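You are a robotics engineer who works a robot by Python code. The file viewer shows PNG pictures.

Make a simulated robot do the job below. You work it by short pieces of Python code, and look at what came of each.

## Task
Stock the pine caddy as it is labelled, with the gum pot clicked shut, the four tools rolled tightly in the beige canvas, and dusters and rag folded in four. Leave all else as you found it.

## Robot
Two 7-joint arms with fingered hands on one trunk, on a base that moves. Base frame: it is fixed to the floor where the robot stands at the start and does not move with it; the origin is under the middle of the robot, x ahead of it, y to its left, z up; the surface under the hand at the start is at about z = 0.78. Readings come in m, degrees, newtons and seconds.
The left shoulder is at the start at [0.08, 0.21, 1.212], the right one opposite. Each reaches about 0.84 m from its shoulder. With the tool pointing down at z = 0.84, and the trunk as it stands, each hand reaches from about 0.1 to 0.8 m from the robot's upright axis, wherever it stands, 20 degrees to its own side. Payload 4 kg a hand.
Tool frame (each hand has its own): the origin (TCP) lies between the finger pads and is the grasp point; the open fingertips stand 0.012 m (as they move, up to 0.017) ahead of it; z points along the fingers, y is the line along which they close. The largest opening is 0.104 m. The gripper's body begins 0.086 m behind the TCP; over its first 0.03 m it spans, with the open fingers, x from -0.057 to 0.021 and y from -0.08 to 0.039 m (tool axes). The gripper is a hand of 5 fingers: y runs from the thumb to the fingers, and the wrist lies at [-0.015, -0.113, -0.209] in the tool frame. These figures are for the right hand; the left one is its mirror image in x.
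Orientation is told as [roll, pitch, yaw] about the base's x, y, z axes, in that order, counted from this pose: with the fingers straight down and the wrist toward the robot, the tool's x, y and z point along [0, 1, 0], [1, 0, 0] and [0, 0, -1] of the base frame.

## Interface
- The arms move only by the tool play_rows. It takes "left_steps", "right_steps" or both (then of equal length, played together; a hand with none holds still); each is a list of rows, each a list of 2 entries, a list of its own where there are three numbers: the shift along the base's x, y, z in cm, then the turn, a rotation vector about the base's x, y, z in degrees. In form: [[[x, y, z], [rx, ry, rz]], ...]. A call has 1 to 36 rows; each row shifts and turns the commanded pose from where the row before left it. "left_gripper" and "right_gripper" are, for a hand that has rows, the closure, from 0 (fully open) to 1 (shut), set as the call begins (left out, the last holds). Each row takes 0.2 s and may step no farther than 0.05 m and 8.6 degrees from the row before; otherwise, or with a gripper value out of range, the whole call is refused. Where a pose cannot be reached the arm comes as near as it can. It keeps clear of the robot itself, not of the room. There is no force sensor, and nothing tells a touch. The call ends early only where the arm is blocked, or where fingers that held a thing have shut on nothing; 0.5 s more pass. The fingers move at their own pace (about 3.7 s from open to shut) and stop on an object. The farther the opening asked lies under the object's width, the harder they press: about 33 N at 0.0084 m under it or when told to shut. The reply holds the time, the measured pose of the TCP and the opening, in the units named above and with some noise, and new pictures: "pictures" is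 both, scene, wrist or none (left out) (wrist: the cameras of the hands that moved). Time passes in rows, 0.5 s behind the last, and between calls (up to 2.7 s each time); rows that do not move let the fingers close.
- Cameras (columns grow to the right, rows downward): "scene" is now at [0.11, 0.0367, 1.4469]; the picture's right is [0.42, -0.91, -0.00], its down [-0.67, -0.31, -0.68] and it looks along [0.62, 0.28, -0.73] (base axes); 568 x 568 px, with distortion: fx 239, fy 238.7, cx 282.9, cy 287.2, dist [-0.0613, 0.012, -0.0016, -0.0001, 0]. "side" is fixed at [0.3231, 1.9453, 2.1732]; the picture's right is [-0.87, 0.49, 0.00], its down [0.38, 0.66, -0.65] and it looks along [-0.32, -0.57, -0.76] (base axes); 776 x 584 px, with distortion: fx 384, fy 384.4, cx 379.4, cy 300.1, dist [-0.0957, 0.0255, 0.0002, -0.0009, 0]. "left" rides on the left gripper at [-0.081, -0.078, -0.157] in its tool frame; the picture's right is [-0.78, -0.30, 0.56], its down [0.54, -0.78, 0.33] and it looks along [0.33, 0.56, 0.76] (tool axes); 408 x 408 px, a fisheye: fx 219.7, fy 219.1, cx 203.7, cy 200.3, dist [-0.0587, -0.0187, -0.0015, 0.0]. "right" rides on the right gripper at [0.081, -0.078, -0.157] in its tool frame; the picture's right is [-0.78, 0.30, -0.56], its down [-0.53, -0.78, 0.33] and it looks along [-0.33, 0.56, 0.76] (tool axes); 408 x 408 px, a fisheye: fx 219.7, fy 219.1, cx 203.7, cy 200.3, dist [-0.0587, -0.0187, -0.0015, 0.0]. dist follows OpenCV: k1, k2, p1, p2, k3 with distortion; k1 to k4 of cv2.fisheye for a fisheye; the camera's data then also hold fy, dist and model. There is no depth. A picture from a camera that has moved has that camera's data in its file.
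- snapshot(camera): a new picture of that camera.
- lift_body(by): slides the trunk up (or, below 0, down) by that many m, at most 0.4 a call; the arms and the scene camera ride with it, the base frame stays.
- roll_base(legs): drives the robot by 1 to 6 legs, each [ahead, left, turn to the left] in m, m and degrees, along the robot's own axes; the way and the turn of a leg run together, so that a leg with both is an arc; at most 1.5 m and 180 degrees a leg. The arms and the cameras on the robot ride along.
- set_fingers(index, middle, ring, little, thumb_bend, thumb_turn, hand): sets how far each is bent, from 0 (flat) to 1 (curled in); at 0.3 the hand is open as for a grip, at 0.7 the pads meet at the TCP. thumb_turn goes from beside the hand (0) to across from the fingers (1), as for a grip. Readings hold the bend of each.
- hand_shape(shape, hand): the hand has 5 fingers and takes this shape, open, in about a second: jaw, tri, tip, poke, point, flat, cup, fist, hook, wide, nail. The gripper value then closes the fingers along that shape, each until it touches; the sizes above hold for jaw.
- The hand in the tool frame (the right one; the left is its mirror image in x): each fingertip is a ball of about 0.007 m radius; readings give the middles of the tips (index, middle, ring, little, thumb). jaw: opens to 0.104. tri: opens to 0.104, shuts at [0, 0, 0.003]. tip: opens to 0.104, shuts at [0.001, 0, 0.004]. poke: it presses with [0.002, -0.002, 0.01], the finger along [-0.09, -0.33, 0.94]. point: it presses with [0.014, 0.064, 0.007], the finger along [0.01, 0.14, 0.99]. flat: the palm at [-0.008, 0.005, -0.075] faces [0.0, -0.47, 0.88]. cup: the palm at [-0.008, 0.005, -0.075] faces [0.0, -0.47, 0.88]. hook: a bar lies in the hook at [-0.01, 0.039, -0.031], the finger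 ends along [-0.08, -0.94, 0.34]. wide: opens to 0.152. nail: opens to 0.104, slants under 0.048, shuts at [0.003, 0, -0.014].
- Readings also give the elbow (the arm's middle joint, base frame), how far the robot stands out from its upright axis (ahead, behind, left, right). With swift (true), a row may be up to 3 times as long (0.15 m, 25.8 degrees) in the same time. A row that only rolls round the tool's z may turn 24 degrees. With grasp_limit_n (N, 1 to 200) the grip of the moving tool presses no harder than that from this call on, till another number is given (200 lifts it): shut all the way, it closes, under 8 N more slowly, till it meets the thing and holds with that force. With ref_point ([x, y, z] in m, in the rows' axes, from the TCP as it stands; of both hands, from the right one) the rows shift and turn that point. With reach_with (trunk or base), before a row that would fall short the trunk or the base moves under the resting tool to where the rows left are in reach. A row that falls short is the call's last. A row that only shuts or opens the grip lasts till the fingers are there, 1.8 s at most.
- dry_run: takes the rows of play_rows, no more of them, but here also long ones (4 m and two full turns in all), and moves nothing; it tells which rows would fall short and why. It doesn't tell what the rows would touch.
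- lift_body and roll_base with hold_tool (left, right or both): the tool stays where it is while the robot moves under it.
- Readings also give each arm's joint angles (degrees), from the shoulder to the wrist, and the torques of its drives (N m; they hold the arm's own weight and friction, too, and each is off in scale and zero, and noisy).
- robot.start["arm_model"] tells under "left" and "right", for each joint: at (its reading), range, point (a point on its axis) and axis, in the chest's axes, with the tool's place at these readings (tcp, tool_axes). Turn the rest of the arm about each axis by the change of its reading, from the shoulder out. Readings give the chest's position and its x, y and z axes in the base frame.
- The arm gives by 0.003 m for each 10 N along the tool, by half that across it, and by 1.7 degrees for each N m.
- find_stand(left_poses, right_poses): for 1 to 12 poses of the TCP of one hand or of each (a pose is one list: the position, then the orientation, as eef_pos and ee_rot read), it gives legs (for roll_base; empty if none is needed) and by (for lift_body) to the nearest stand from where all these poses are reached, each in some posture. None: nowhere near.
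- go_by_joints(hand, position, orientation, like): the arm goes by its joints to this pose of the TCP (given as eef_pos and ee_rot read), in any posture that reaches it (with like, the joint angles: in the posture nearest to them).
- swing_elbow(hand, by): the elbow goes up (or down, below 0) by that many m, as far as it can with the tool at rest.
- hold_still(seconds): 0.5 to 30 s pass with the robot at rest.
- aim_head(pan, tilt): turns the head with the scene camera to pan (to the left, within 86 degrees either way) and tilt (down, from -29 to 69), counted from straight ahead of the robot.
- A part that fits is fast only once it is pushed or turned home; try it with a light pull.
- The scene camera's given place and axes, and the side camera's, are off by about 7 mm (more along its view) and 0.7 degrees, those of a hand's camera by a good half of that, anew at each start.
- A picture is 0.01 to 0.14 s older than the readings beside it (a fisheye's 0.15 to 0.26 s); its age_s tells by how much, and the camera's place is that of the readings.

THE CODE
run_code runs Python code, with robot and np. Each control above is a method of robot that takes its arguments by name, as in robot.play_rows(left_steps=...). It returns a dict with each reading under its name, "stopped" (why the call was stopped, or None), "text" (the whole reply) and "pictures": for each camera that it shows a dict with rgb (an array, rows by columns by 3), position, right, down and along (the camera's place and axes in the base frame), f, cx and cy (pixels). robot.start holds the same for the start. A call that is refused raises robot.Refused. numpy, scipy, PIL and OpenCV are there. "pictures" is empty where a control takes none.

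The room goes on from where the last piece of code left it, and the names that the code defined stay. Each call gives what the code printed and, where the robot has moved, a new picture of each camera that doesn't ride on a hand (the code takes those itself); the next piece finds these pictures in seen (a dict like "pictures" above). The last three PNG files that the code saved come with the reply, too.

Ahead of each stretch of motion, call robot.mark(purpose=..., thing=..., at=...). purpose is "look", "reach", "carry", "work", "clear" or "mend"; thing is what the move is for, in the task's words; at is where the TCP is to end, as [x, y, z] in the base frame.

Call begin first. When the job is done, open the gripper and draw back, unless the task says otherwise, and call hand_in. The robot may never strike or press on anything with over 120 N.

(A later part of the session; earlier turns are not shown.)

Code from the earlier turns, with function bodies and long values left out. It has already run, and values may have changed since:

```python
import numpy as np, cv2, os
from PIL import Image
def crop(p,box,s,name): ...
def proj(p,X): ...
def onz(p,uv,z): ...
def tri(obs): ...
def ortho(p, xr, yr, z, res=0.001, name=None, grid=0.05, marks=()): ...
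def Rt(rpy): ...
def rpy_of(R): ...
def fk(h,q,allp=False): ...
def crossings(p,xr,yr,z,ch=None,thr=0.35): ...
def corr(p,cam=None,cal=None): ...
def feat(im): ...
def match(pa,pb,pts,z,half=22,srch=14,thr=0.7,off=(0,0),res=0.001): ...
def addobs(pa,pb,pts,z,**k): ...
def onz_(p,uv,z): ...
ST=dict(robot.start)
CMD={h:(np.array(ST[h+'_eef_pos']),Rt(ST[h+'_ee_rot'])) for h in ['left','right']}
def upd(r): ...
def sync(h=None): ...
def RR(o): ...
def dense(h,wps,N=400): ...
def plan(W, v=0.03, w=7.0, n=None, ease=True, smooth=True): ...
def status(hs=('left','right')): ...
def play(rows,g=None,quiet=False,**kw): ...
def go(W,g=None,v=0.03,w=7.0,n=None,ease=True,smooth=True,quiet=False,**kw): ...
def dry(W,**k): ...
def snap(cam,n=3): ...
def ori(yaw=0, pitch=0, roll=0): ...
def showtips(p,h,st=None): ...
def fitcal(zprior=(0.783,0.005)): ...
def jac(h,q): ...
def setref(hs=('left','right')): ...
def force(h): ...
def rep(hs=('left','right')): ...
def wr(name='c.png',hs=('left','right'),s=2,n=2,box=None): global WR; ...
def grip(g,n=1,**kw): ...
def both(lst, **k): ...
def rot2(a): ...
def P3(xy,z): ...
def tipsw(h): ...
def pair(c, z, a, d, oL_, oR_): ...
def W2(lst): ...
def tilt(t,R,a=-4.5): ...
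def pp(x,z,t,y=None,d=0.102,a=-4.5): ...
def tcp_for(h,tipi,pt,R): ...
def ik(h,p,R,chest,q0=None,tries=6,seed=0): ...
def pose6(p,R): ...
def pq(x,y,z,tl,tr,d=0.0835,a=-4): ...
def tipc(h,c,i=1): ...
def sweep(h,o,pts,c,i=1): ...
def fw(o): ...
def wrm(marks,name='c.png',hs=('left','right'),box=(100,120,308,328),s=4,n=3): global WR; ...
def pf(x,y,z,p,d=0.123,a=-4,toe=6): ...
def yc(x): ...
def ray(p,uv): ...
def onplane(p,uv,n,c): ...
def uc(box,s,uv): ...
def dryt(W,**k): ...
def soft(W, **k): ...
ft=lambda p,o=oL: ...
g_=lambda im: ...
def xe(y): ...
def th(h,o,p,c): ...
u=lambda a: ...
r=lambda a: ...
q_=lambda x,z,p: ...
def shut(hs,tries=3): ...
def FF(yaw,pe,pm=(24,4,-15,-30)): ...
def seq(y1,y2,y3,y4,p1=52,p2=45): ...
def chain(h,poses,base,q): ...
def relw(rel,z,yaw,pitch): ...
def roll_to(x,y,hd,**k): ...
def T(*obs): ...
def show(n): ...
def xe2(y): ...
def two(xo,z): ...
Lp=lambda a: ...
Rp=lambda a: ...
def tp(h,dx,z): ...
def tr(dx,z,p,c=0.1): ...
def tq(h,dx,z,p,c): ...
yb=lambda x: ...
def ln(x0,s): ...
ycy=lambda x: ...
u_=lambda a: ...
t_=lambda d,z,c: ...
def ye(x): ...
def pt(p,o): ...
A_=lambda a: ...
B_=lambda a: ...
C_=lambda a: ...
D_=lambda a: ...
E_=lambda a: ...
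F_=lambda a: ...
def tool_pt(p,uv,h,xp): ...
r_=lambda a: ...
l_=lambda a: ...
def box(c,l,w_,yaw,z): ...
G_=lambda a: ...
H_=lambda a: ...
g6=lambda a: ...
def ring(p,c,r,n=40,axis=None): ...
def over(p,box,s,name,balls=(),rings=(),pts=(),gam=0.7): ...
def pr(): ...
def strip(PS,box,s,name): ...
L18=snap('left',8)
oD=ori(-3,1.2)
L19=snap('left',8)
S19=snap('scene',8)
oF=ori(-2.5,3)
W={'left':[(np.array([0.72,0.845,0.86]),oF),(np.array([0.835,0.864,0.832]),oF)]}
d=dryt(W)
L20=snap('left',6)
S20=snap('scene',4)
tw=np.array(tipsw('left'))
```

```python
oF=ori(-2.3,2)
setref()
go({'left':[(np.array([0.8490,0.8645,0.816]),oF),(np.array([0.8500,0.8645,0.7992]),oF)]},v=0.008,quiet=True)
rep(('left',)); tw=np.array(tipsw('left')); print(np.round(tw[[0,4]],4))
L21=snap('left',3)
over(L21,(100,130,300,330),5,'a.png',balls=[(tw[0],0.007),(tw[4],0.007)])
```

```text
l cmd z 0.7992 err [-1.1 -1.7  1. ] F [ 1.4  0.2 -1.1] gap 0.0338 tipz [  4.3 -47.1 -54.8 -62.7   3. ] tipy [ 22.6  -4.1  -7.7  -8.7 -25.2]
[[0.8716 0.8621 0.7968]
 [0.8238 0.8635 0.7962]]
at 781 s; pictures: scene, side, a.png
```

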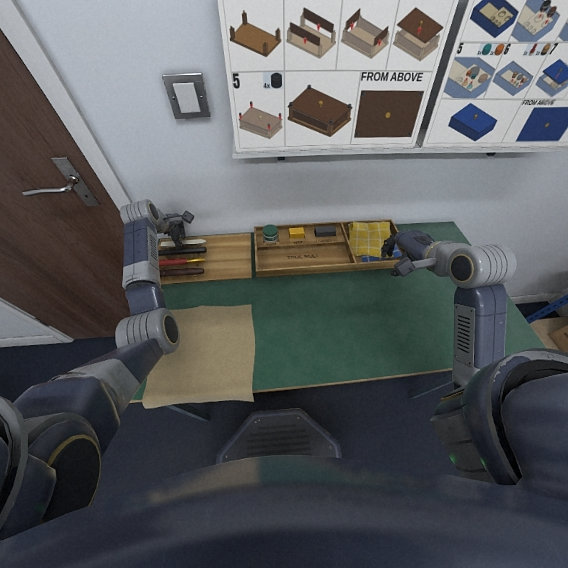

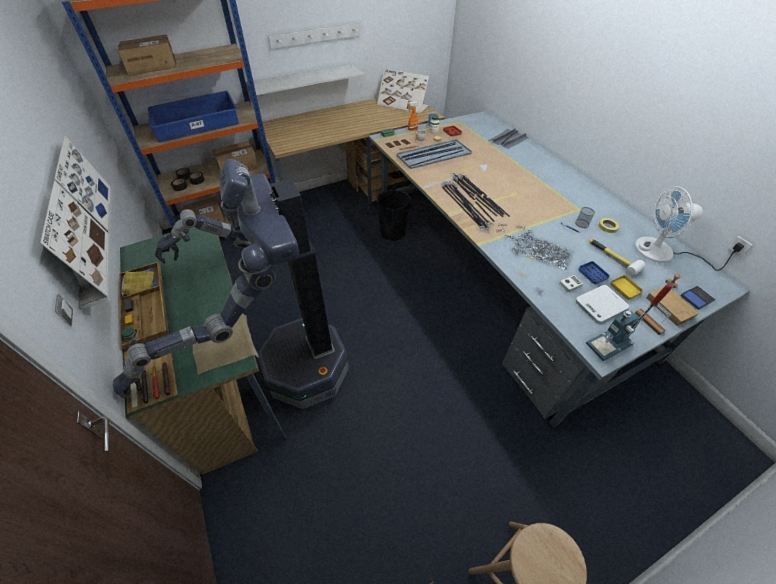

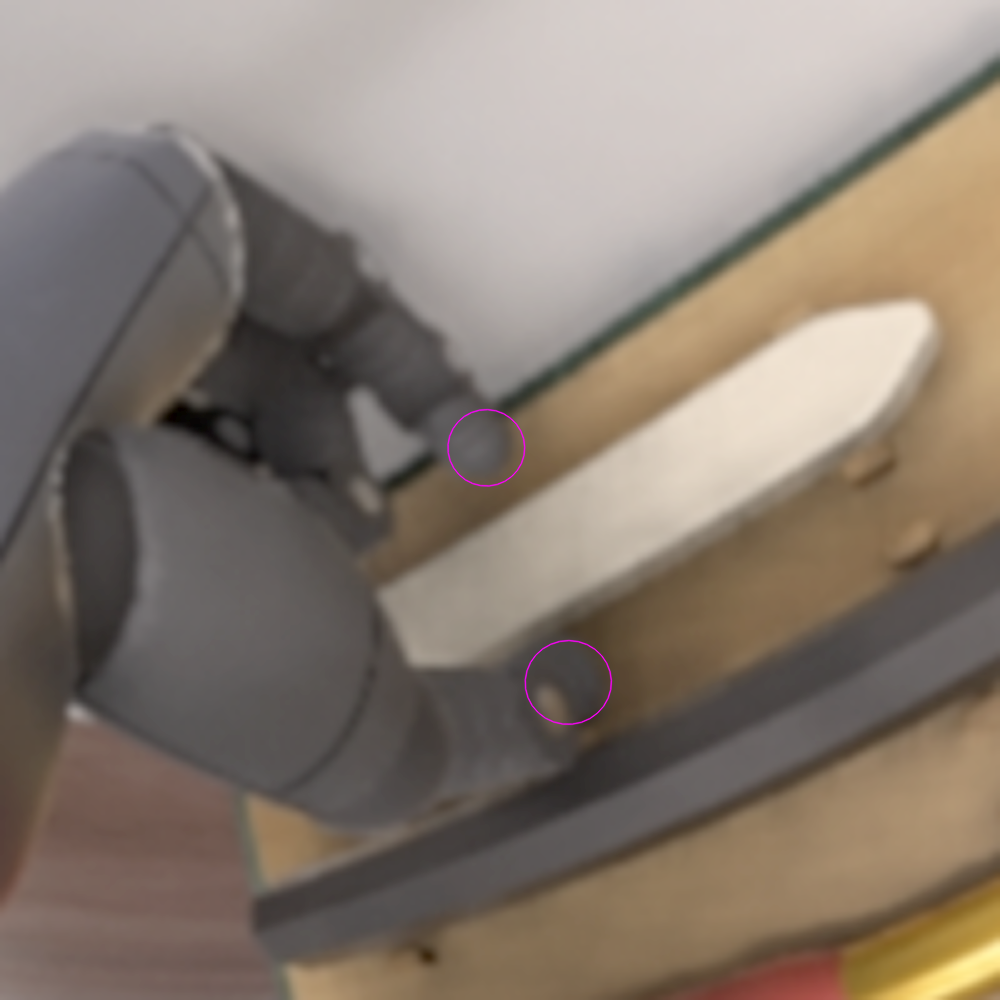

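```python
grip({'left':1.0},grasp_limit_n=8)
rep(('left',))
if 0.014<ST['left_finger_gap']<0.026:
    robot.mark(purpose="carry",thing="four tools",at=[0.458,0.781,0.793])
    go({'left':[(np.array([0.849,0.8645,0.814]),None),(np.array([0.838,0.864,0.830]),None)]},v=0.008)
L22=snap('left',4); tw=np.array(tipsw('left')); print(np.array(ST['left_fingertips'])[[0,4]])
over(L22,(100,130,300,330),5,'a.png',balls=[(tw[0],0.007),(tw[4],0.007)])
Image.fromarray(g_(ortho(L22,(0.78,0.90),(0.76,0.96),ST['left_eef_pos'][2]-0.0047,res=0.0002,grid=0.01))).save('b.png')
```

```text
l cmd z 0.7992 err [-1.1 -2.   4. ] F [1.  0.6 2.8] gap 0.0158 tipz [  3.  -52.8 -61.  -65.8   2.4] tipy [  9.8  -3.5  -6.9  -8.6 -15.4]
STOPPED stopped in row 6 (left hand): the held thing left the tool; the commanded pose is now the measured one
left pos [0.8372, 0.8617, 0.831] rot [-0.2, -1.9, -2.4] gap 0.0 err mm [-0.8 -2.3  1. ] q [6.8, 52.4, 6.7, 53.4, 2.5, -67.3, -12.0] tq [-0.04, 16.04, -0.06, 6.13, 0.22, 0.86, -0.01]
Traceback (most recent call last):
  File "code275", line 5, in <module>
    go({'left':[(np.array([0.849,0.8645,0.814]),None),(np.array([0.838,0.864,0.830]),None)]},v=0.008)
    ~~^^^^^^^^^^^^^^^^^^^^^^^^^^^^^^^^^^^^^^^^^^^^^^^^^^^^^^^^^^^^^^^^^^^^^^^^^^^^^^^^^^^^^^^^^^^^^^^
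  File "code8", line 53, in go
    def go(W,g=None,v=0.03,w=7.0,n=None,ease=True,smooth=True,quiet=False,**kw): return play(plan(W,v,w,n,ease,smooth),g,quiet,**kw)
                                                                                        ~~~~^^^^^^^^^^^^^^^^^^^^^^^^^^^^^^^^^^^^^^^^
  File "code8", line 50, in play
    raise RuntimeError('stopped')
RuntimeError: stopped
at 785 s; pictures: scene, side
```

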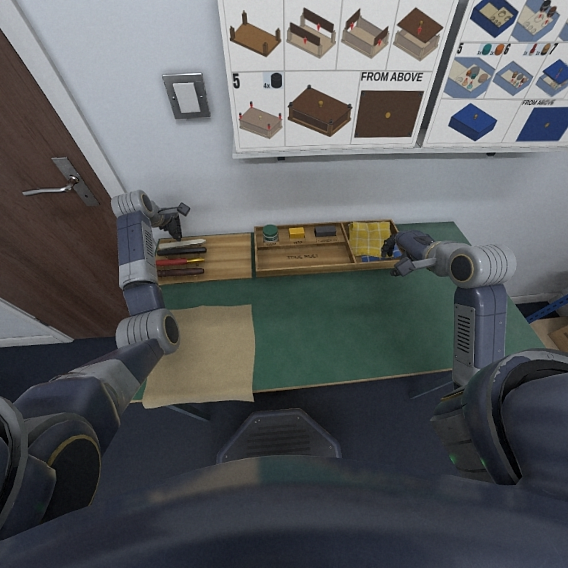

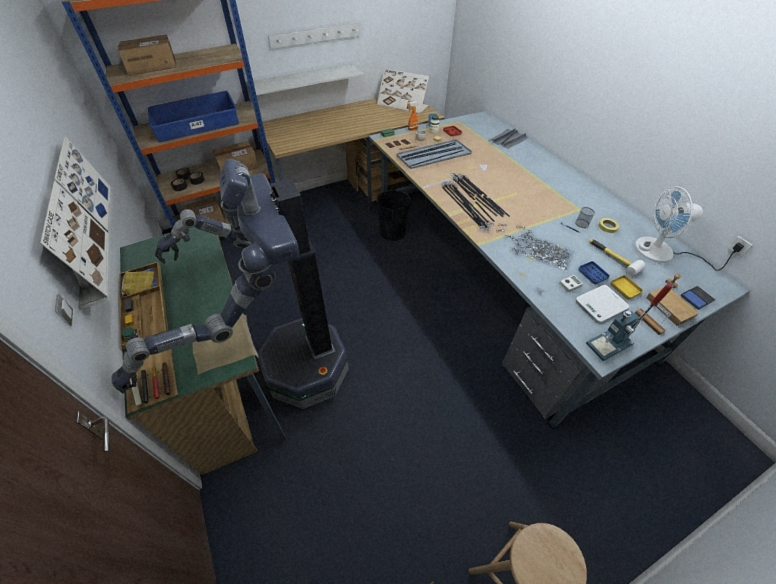

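```python
L22=snap('left',6); tw=np.array(tipsw('left')); print(np.array(ST['left_fingertips'])[[0,4]])
over(L22,(100,110,330,330),4,'a.png',balls=[(tw[0],0.007),(tw[4],0.007)])
Image.fromarray(g_(ortho(L22,(0.76,0.91),(0.76,0.96),0.7955,res=0.0002,grid=0.01))).save('b.png')
S22=snap('scene',6); Image.fromarray(g_(ortho(S22,(0.68,0.91),(0.74,0.98),0.7955,res=0.0003,grid=0.01))).save('c.png')
```

```text
[[-0.0006  0.005   0.0041]
 [-0.0004 -0.0081  0.0034]]
at 785 s; pictures: a.png, b.png, c.png
```

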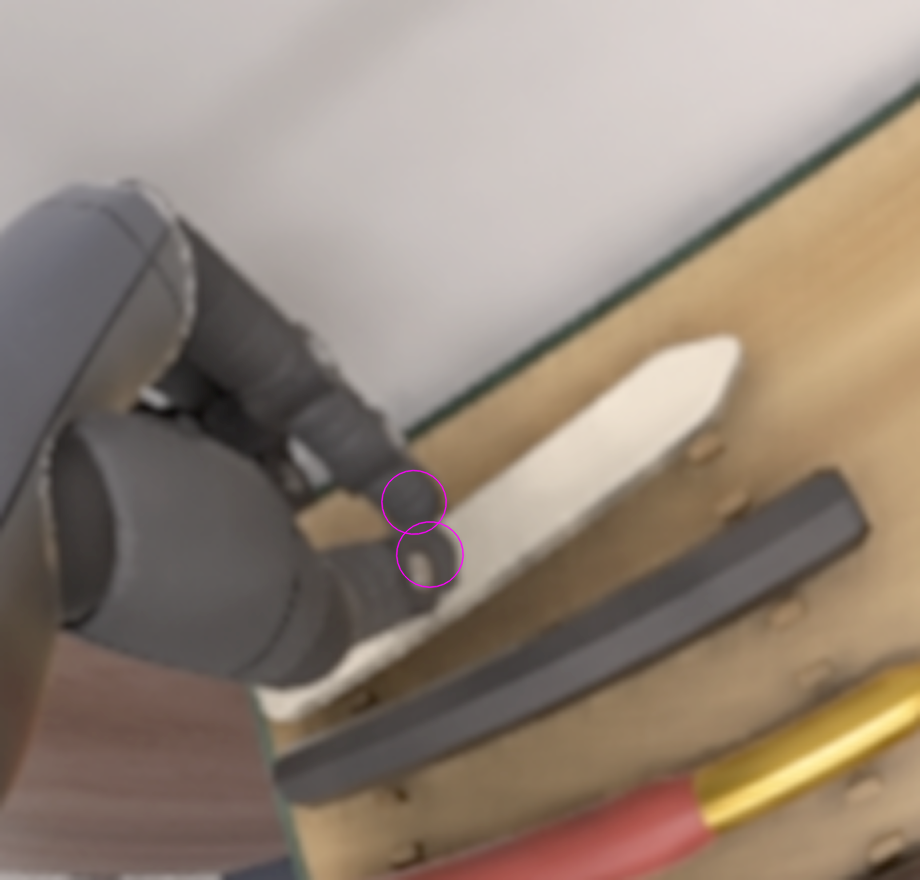

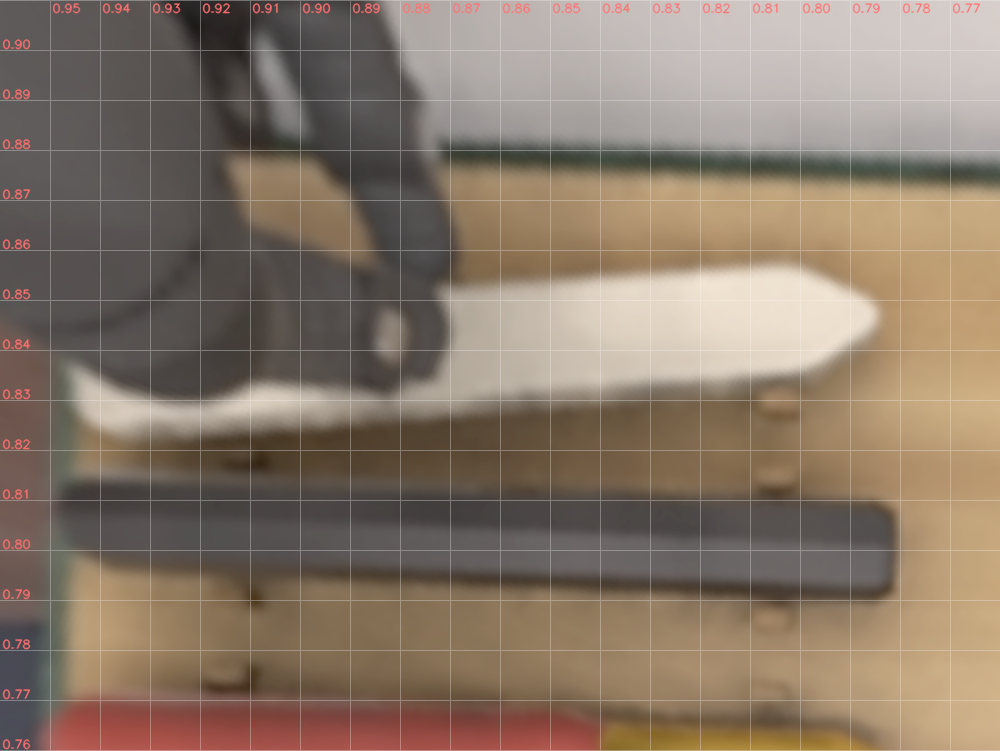

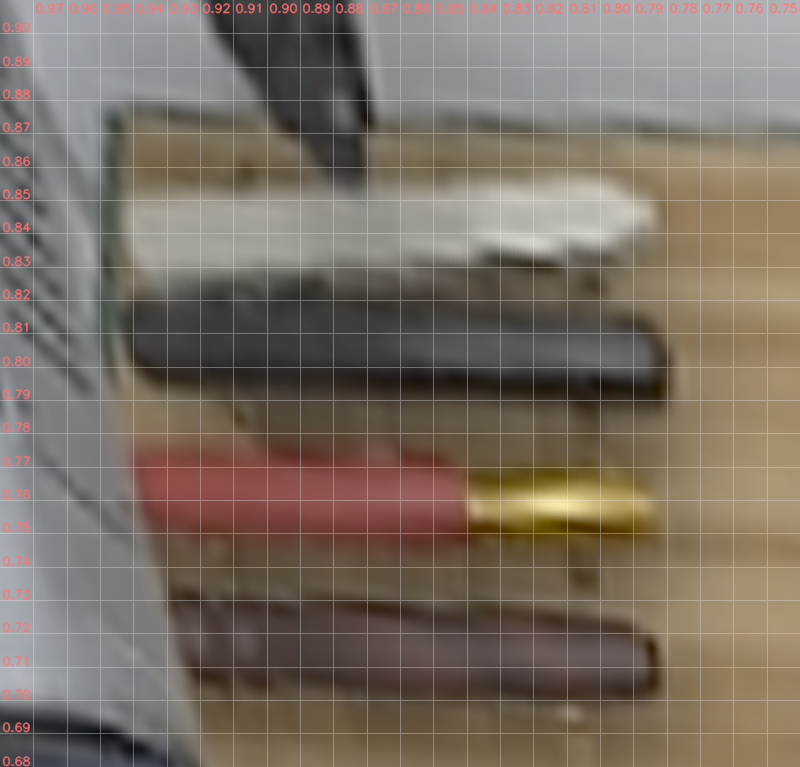

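```python
robot.mark(purpose="reach",thing="four tools",at=[0.802,0.861,0.8005])
oF=ori(-2.3,2)
go({'left':[(np.array([0.812,0.863,0.829]),oF),(np.array([0.8022,0.8625,0.820]),oF)]},g={'left':0.745},n=6,quiet=True)
tw=np.array(tipsw('left')); print(ST['left_finger_gap'],np.round(tw[[0,4]],4))
dx=0.8198-tw[0][0]; setref()
go({'left':[(np.array([0.8022+dx,0.8625,0.813]),oF),(np.array([0.8022+dx,0.8625,0.8005]),oF)]},v=0.006,quiet=True)
rep(('left',)); tw=np.array(tipsw('left')); print(np.round(tw[[0,4]],4))
L23=snap('left',3)
over(L23,(100,110,330,330),4,'a.png',balls=[(tw[0],0.007),(tw[4],0.007)])
```

```text
0.0252 [[0.8218 0.8619 0.8167]
 [0.7812 0.8634 0.8159]]
l cmd z 0.8005 err [-0.5 -0.1  0.4] F [-0.4 -0.2  0.7] gap 0.0252 tipz [  4.  -47.1 -55.5 -61.8   3.4] tipy [ 20.   -4.4  -7.2  -9.5 -20.7]
[[0.8198 0.8619 0.7975]
 [0.7791 0.8635 0.7969]]
at 787 s; pictures: scene, side, a.png
```

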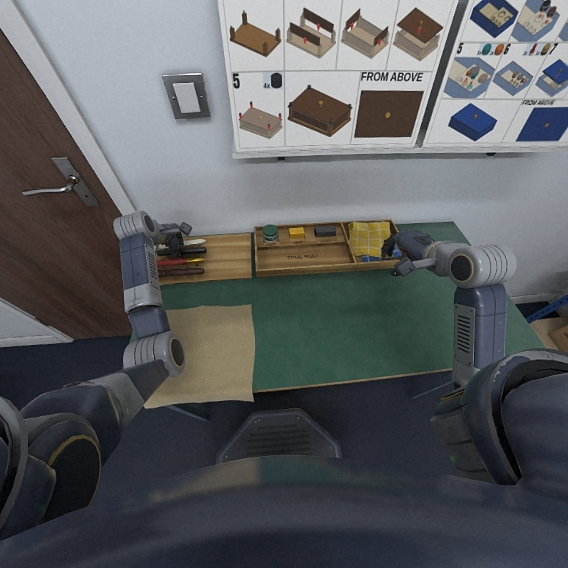

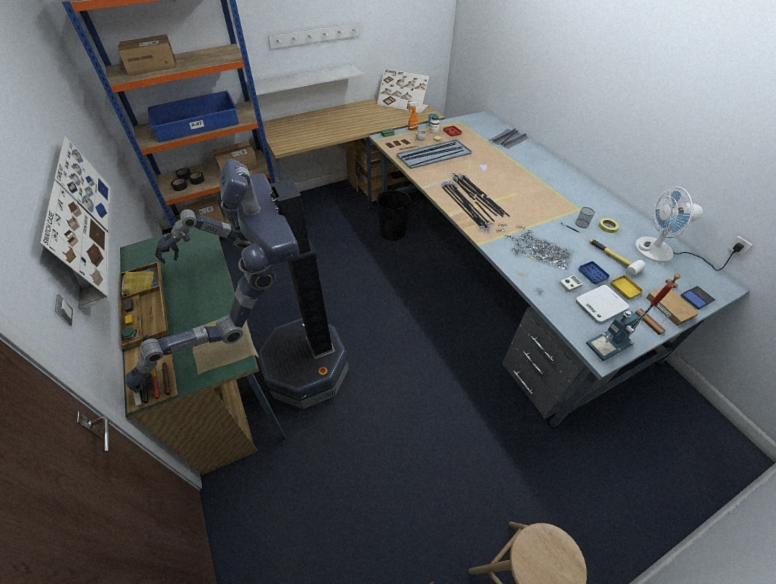

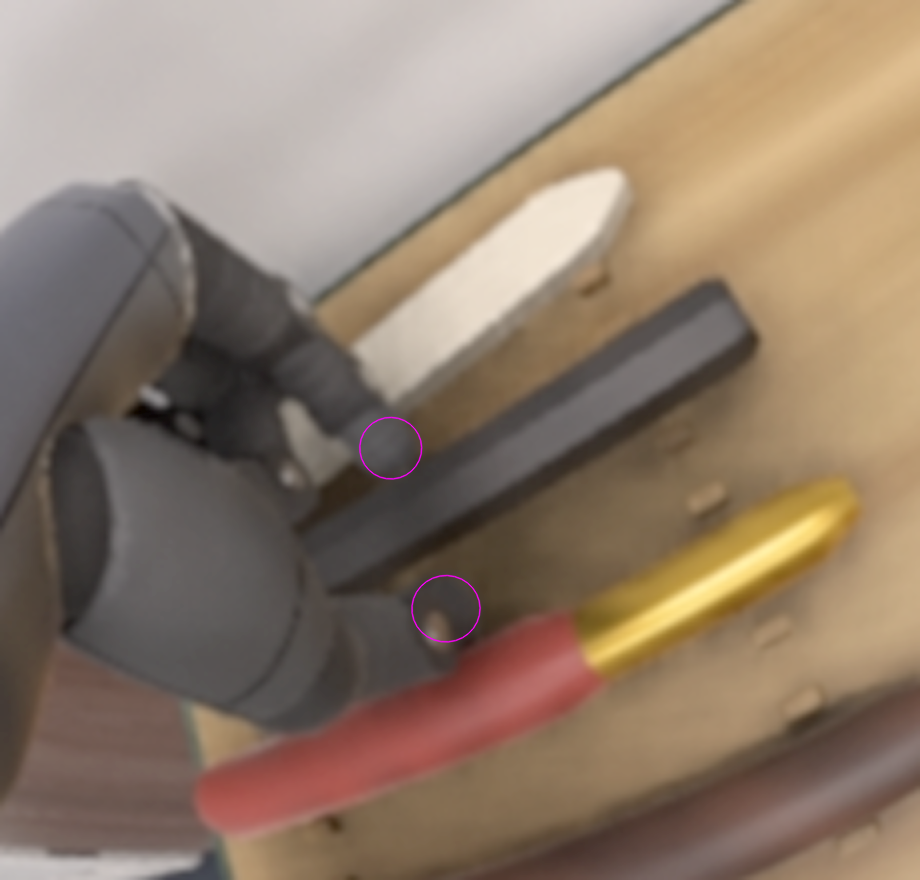

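```python
go({'left':[(CMD['left'][0]+[0.0035,0,-0.0005],None)]},g={'left':1.0},n=4,grasp_limit_n=10,quiet=True)
rep(('left',))
if 0.010<ST['left_finger_gap']<0.021:
    robot.mark(purpose="carry",thing="four tools",at=[0.48,0.779,0.795])
    soft({'left':[(CMD['left'][0]+[0,0,0.012],None)]},v=0.005,quiet=True); rep(('left',))
L24=snap('left',4); tw=np.array(tipsw('left')); print(np.round(tw[[0,4]],4))
over(L24,(100,110,330,330),4,'a.png',balls=[(tw[0],0.007),(tw[4],0.007)])
```

```text
l cmd z 0.8000 err [-0.2 -0.2  0.1] F [-1.   0.4  1.2] gap 0.0148 tipz [  4.  -58.4 -65.9 -69.7   3.5] tipy [ 13.6  -1.9  -4.6  -6.5 -16.2]
l cmd z 0.8120 err [-0.2 -0.4 -0.2] F [ 0.8 -0.  -1.3] gap 0.0148 tipz [  4.  -58.4 -65.9 -69.7   3.5] tipy [ 13.6  -1.9  -4.6  -6.5 -16.2]
[[0.8172 0.8623 0.8083]
 [0.7875 0.8632 0.8078]]
at 791 s; pictures: scene, side, a.png
```

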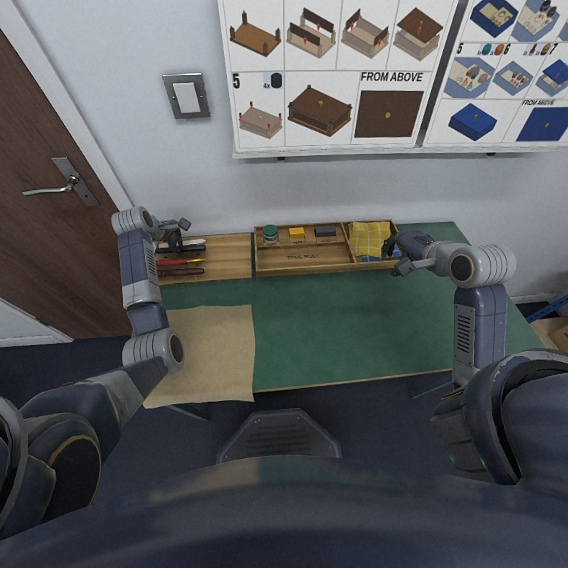

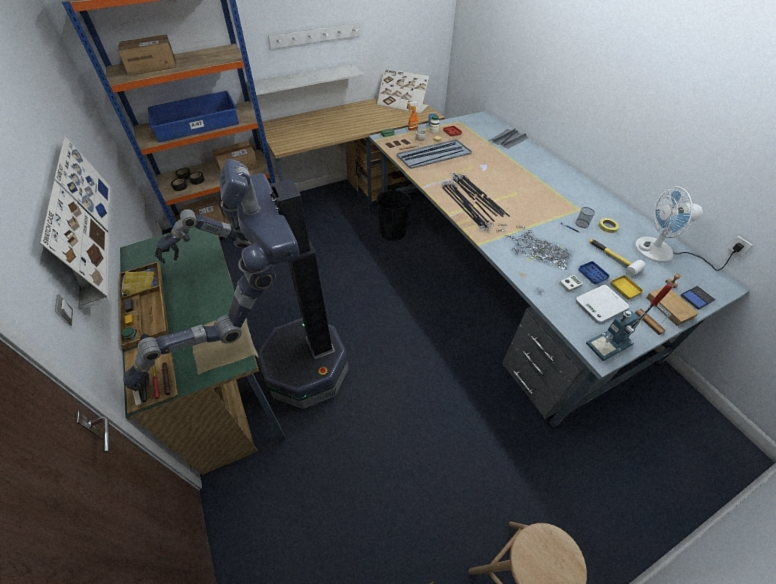

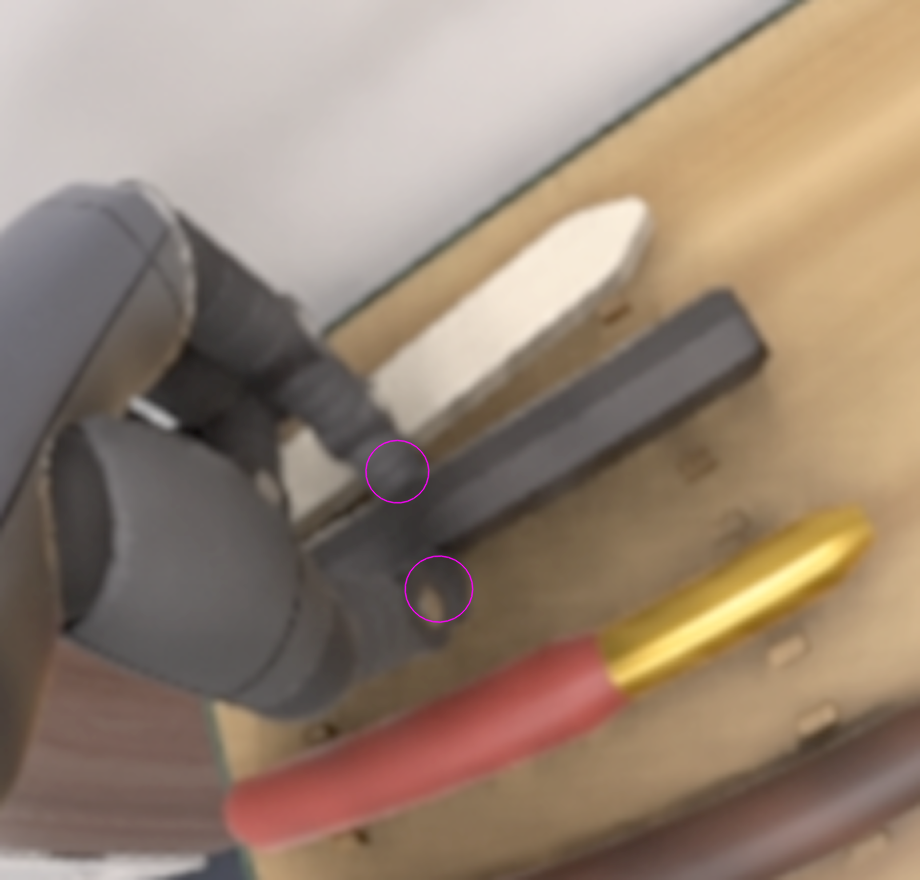

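```python
oC=ori(-3.3,2)
W={'left':[(np.array([0.785,0.858,0.836]),None),(np.array([0.64,0.815,0.84]),oC),(np.array([0.50,0.781,0.815]),oC),(np.array([0.4795,0.7785,0.7975]),oC)]}
d=dryt(W); print(d)
go(W,v=0.03); setref()
go({'left':[(np.array([0.4795,0.7785,0.7922]),oC)]},v=0.003,quiet=True); rep(('left',))
L25=snap('left',2); tw=np.array(tipsw('left')); print(np.round(tw[[0,4]],4))
ortho(L25,(0.30,0.62),(0.60,0.96),0.790,res=0.0004,name='a.png',grid=0.02)
```

```text
every row is in reach
left pos [0.4794, 0.7786, 0.7977] rot [0.0, -1.9, -3.4] gap 0.0148 err mm [-0.1  0.1  0.2] q [-5.3, -18.1, -0.3, 133.1, -3.6, -76.2, 5.2] tq [-0.06, 1.04, 0.15, 5.85, 0.01, 1.0, 0.03]
l cmd z 0.7922 err [-0.4 -0.2  2.2] F [ 0.6 -0.8  2.8] gap 0.0151 tipz [  4.  -58.4 -65.9 -69.7   3.5] tipy [ 13.6  -1.9  -4.6  -6.5 -16.2]
[[0.4929 0.7783 0.7909]
 [0.4631 0.7796 0.7903]]
at 795 s; pictures: scene, side, a.png
```

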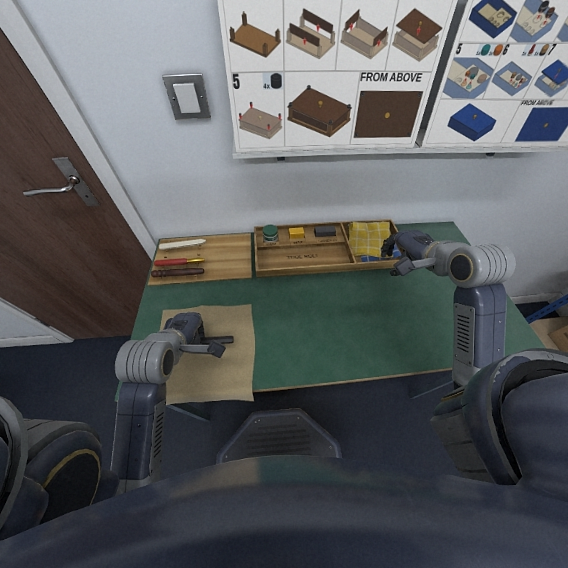

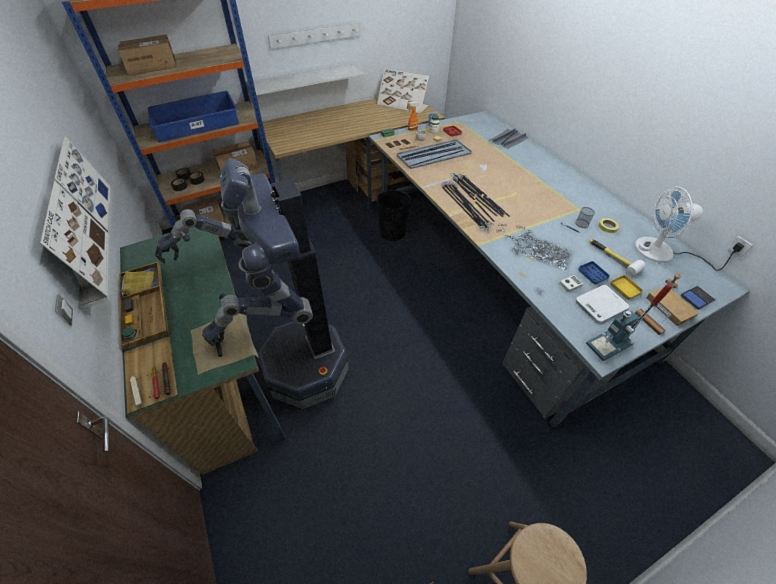

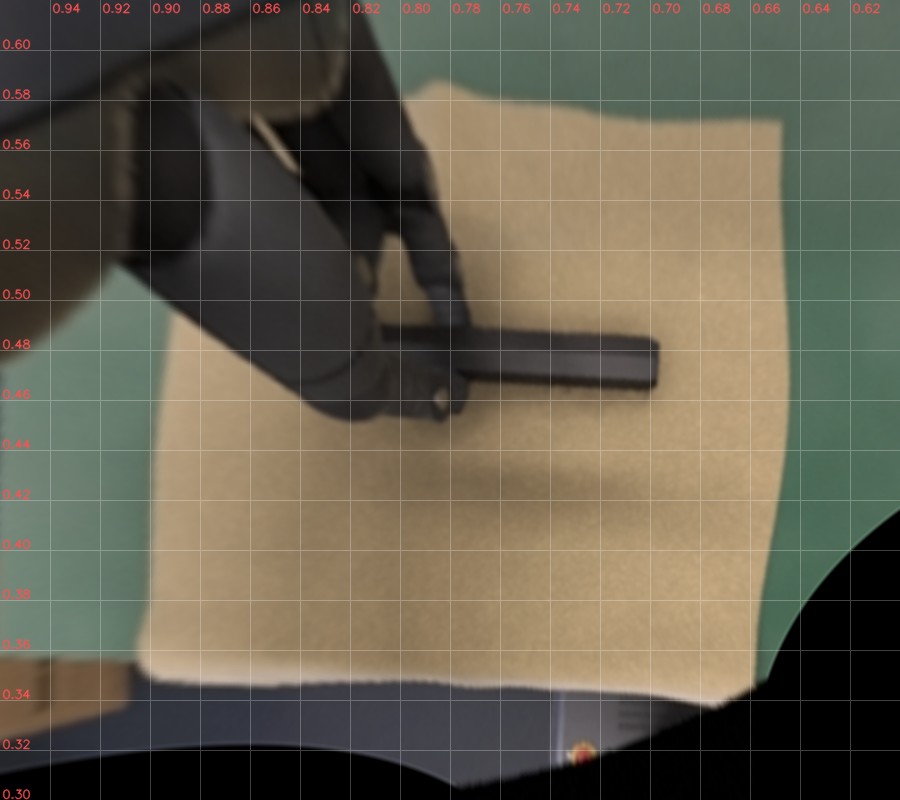

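```python
robot.mark(purpose="clear",thing="four tools",at=[0.50,0.785,0.84])
go({'left':[(np.array([0.4795,0.7785,0.7945]),oC)]},n=1,quiet=True)
try: grip({'left':0.72})
except RuntimeError: pass
print(ST['left_finger_gap'])
go({'left':[(np.array([0.480,0.7785,0.818]),oC),(np.array([0.54,0.795,0.85]),oC)]},v=0.03,quiet=True)
robot.mark(purpose="reach",thing="four tools",at=[0.84,0.864,0.79])
upd(robot.hand_shape(shape='nail',hand='left'))
oN=ori(4,0)
W={'left':[(np.array([0.72,0.84,0.855]),ori(0,0)),(np.array([0.82,0.863,0.825]),oN)]}
d=dryt(W); print(d)
go(W,g={'left':0.67},v=0.035,n=13,grasp_limit_n=5)
L26=snap('left',5); S26=snap('scene',4); tw=np.array(tipsw('left')); print(np.array(ST['left_fingertips']),ST['left_bend'])
over(L26,(100,110,330,330),4,'a.png',balls=[(tw[0],0.007),(tw[4],0.007)])
Image.fromarray(g_(ortho(L26,(0.76,0.91),(0.76,0.96),0.797,res=0.0002,grid=0.01))).save('b.png')
ortho(S26,(0.28,0.68),(0.58,1.0),0.79,res=0.0005,name='c.png',grid=0.02)
```

```text
0.0284
every row is in reach
left pos [0.8199, 0.8627, 0.8243] rot [0.0, 0.0, 3.8] gap 0.0346 err mm [-0.1 -0.3 -0.7] q [5.7, 49.5, 5.9, 57.9, -2.2, -70.1, -3.9] tq [-0.42, 14.58, -0.13, 6.59, 0.07, 0.97, 0.01]
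[[-0.0018  0.0237 -0.014 ]
 [ 0.0088 -0.0035 -0.0469]
 [ 0.0247 -0.0069 -0.0541]
 [ 0.0373 -0.008  -0.0616]
 [-0.0018 -0.0253 -0.0154]] [0.68, 0.93, 0.95, 0.96, 0.48, 1.0]
at 802 s; pictures: scene, side, a.png, b.png, c.png
```

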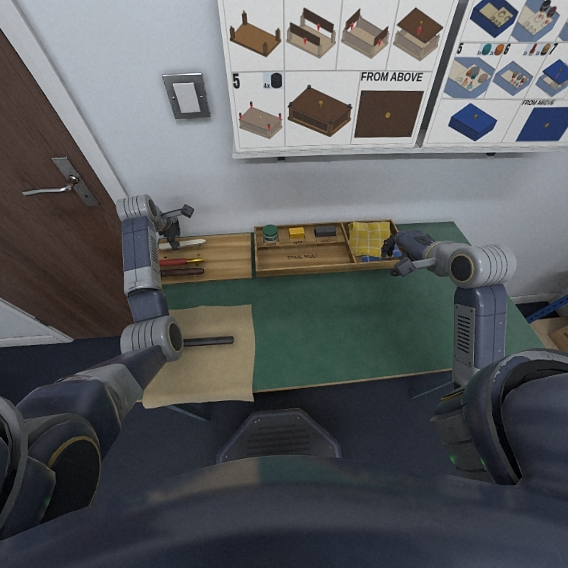

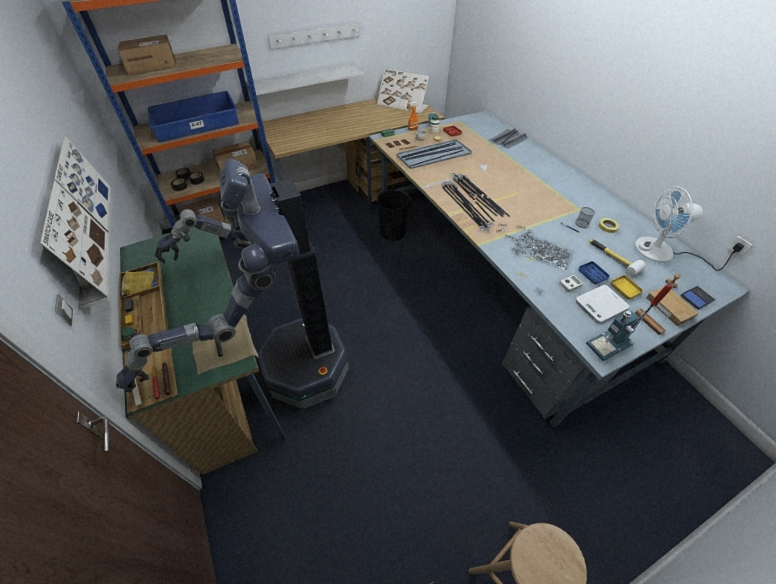

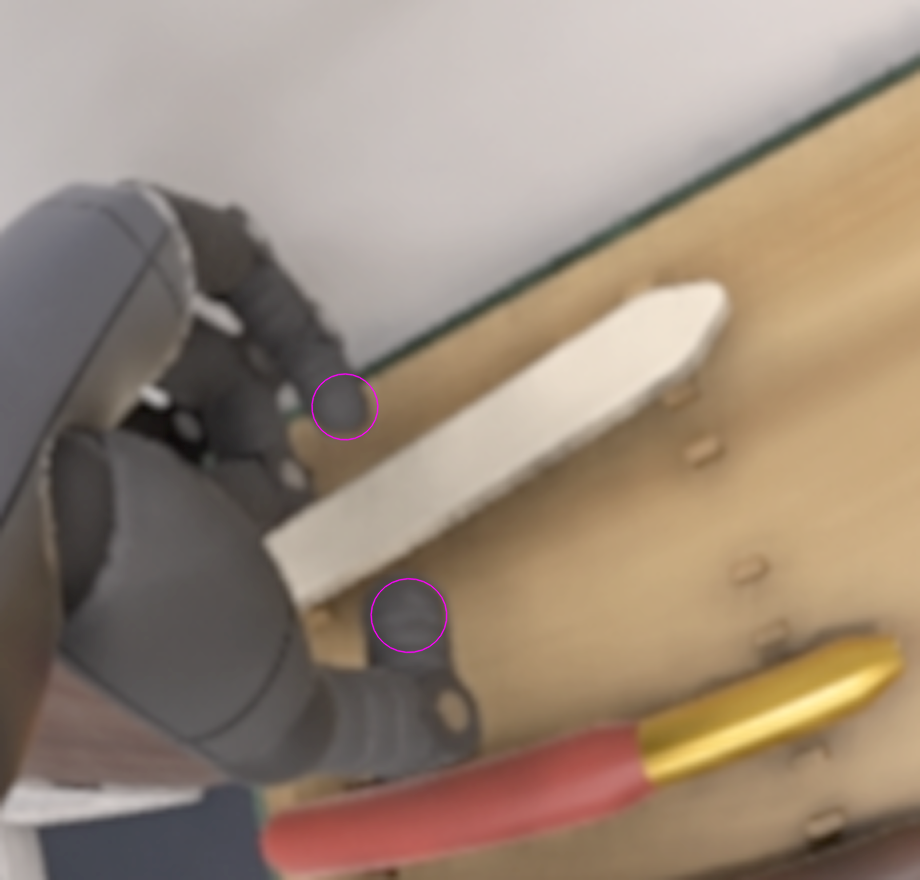

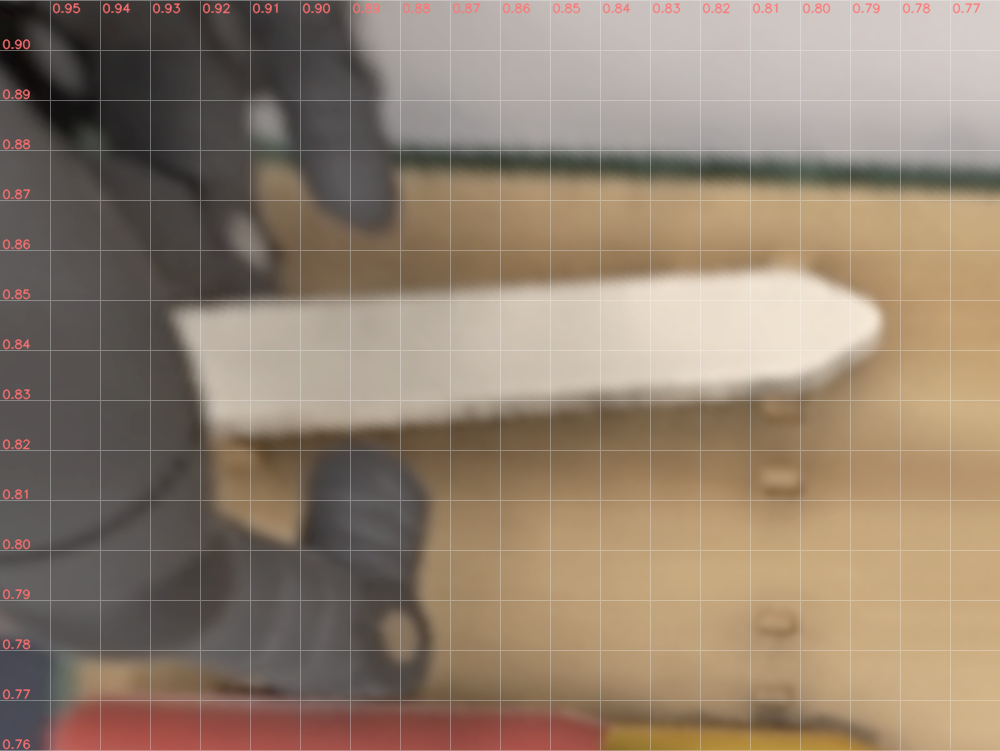

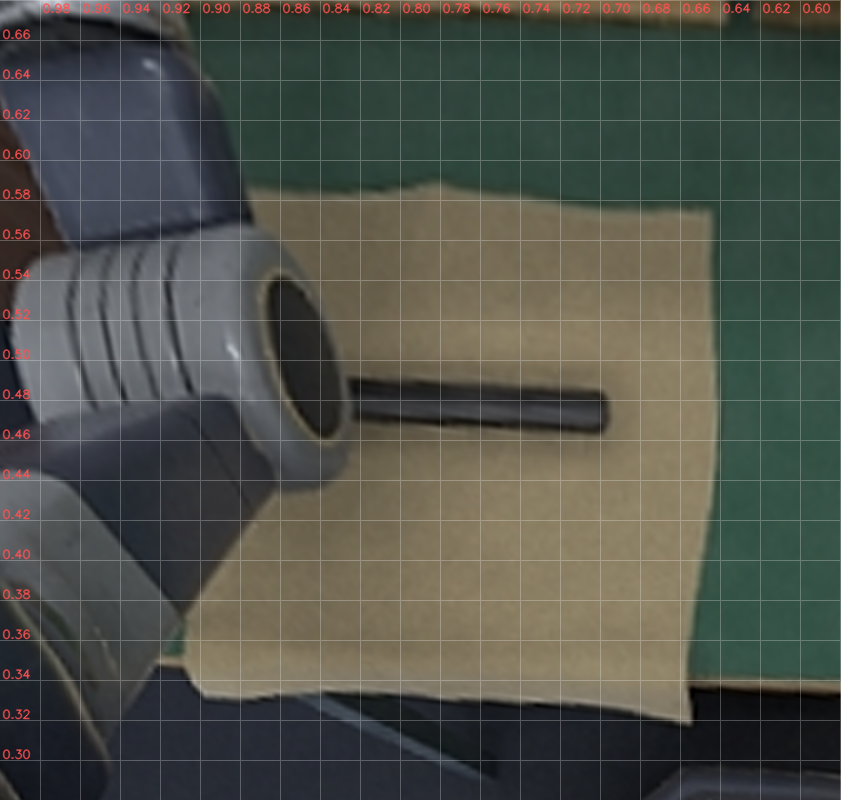

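```python
oN=ori(4.5,0.8)
setref()
go({'left':[(np.array([0.8395,0.865,0.803]),oN),(np.array([0.840,0.865,0.7835]),oN)]},v=0.008,quiet=True)
rep(('left',)); tw=np.array(tipsw('left')); print(np.round(tw[[0,4]],4))
L27=snap('left',3)
over(L27,(100,110,330,330),4,'a.png',balls=[(tw[0],0.007),(tw[4],0.007)])
```

```text
l cmd z 0.7835 err [-1.4  0.5  1.3] F [-6.   0.1  2.5] gap 0.0338 tipz [-13.8 -46.9 -54.1 -61.6 -15.4] tipy [ 22.7  -3.5  -6.9  -8.  -25.3]
[[0.861  0.8651 0.7992]
 [0.8131 0.8618 0.7995]]
at 804 s; pictures: scene, side, a.png
```

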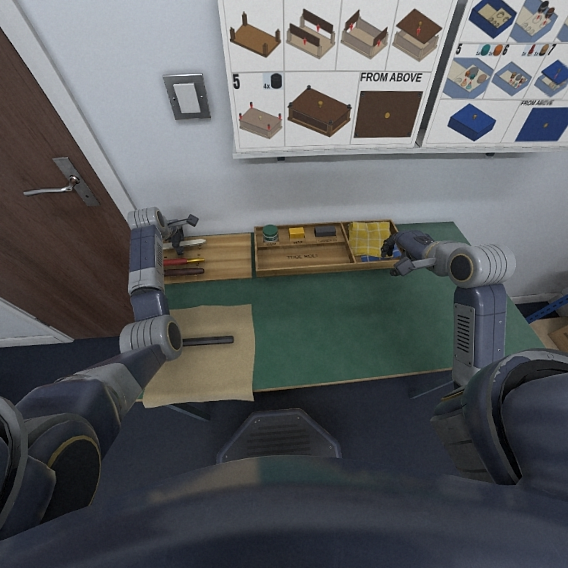

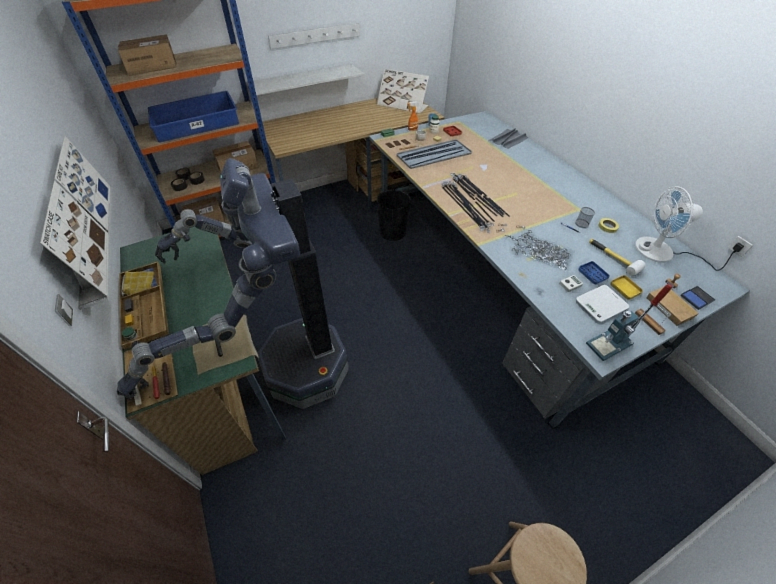

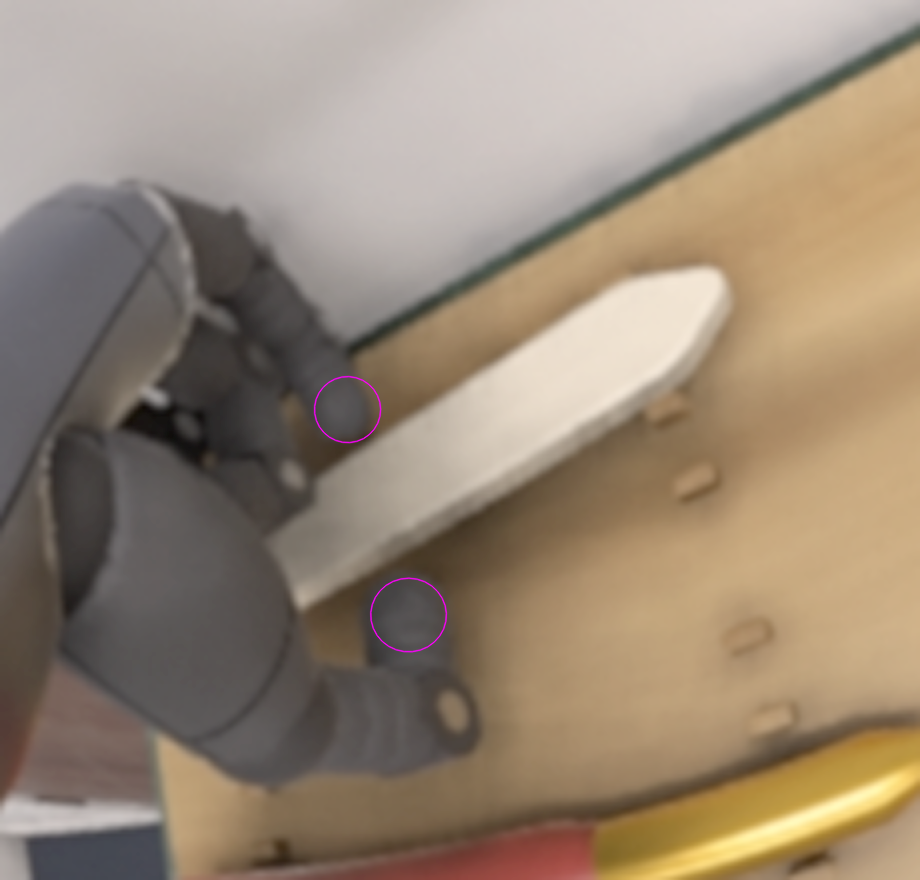

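```python
go({'left':[(np.array([0.8370,0.865,0.7832]),oN),(np.array([0.8368,0.865,0.7803]),oN)]},v=0.003,quiet=True)
rep(('left',)); tw=np.array(tipsw('left')); print(np.round(tw[[0,4]],4))
L28=snap('left',2)
over(L28,(100,110,330,330),4,'a.png',balls=[(tw[0],0.007),(tw[4],0.007)])
```

```text
l cmd z 0.7803 err [-0.1  0.4 -0.5] F [ 0.9  0.1 -1.2] gap 0.036 tipz [-13.2 -46.9 -54.1 -61.6 -15.4] tipy [ 26.3  -3.5  -6.9  -8.  -25.3]
[[0.8627 0.867  0.7935]
 [0.8113 0.8617 0.7947]]
at 805 s; pictures: scene, side, a.png
```

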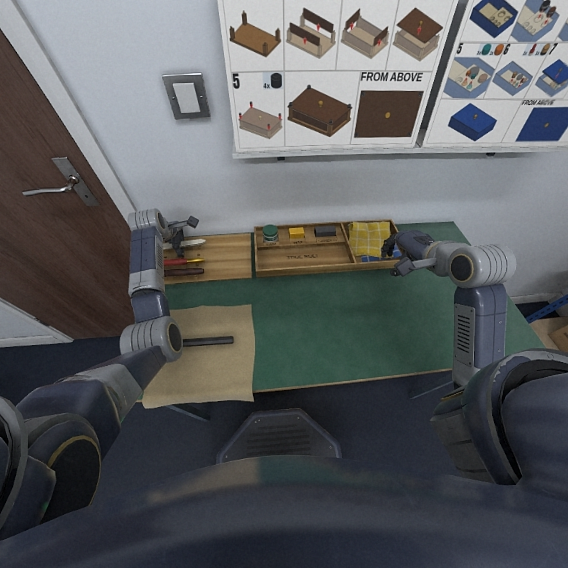

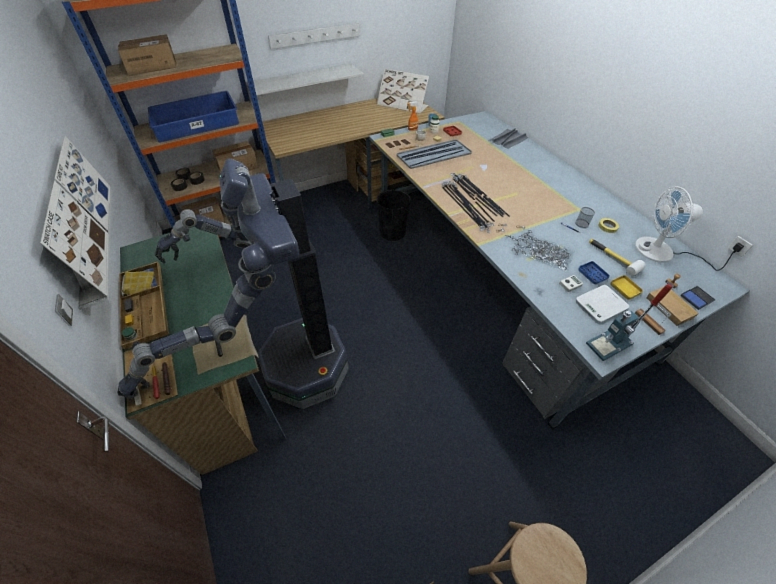

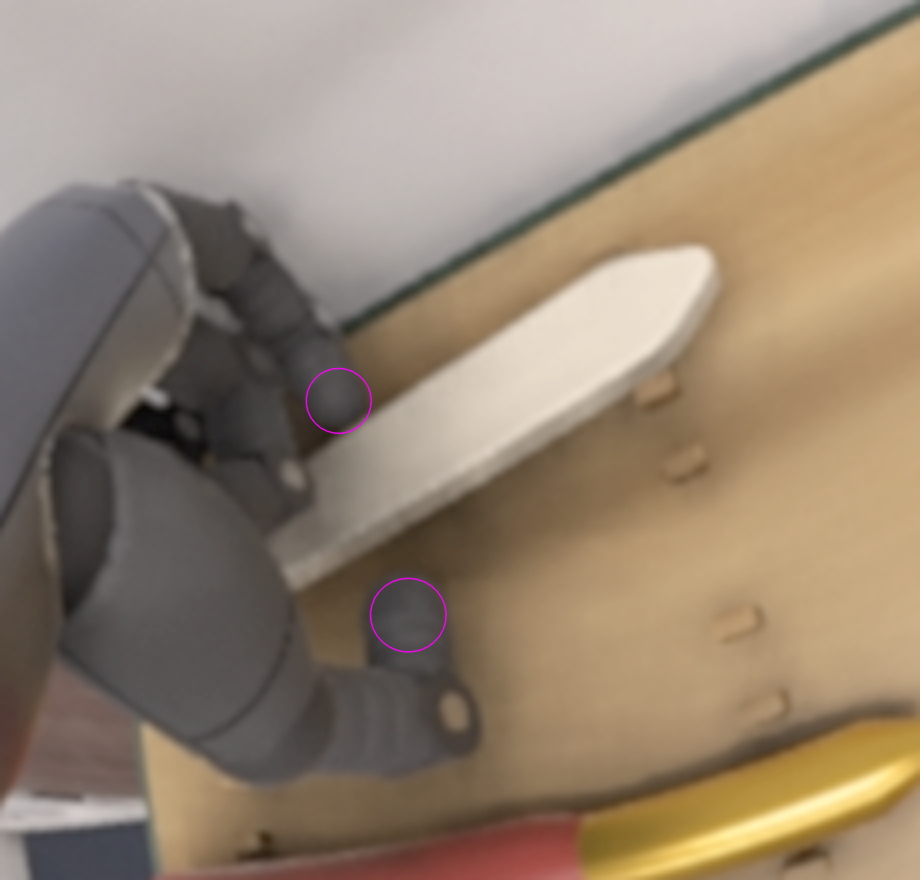

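```python
grip({'left':1.0},grasp_limit_n=5)
rep(('left',)); print(np.round(tipsw('left')[[0,4]],4))
L29=snap('left',2); tw=np.array(tipsw('left'))
over(L29,(100,110,330,330),4,'a.png',balls=[(tw[0],0.007),(tw[4],0.007)])
```

```text
l cmd z 0.7803 err [-0.2  0.3 -0.4] F [ 1.6 -0.  -1.5] gap 0.0162 tipz [-12.5 -52.3 -59.9 -64.5 -13.9] tipy [ 15.1  -4.1  -7.9  -8.2 -17.4]
[[0.8517 0.8638 0.7926]
 [0.8193 0.8607 0.7936]]
at 807 s; pictures: scene, side, a.png
```

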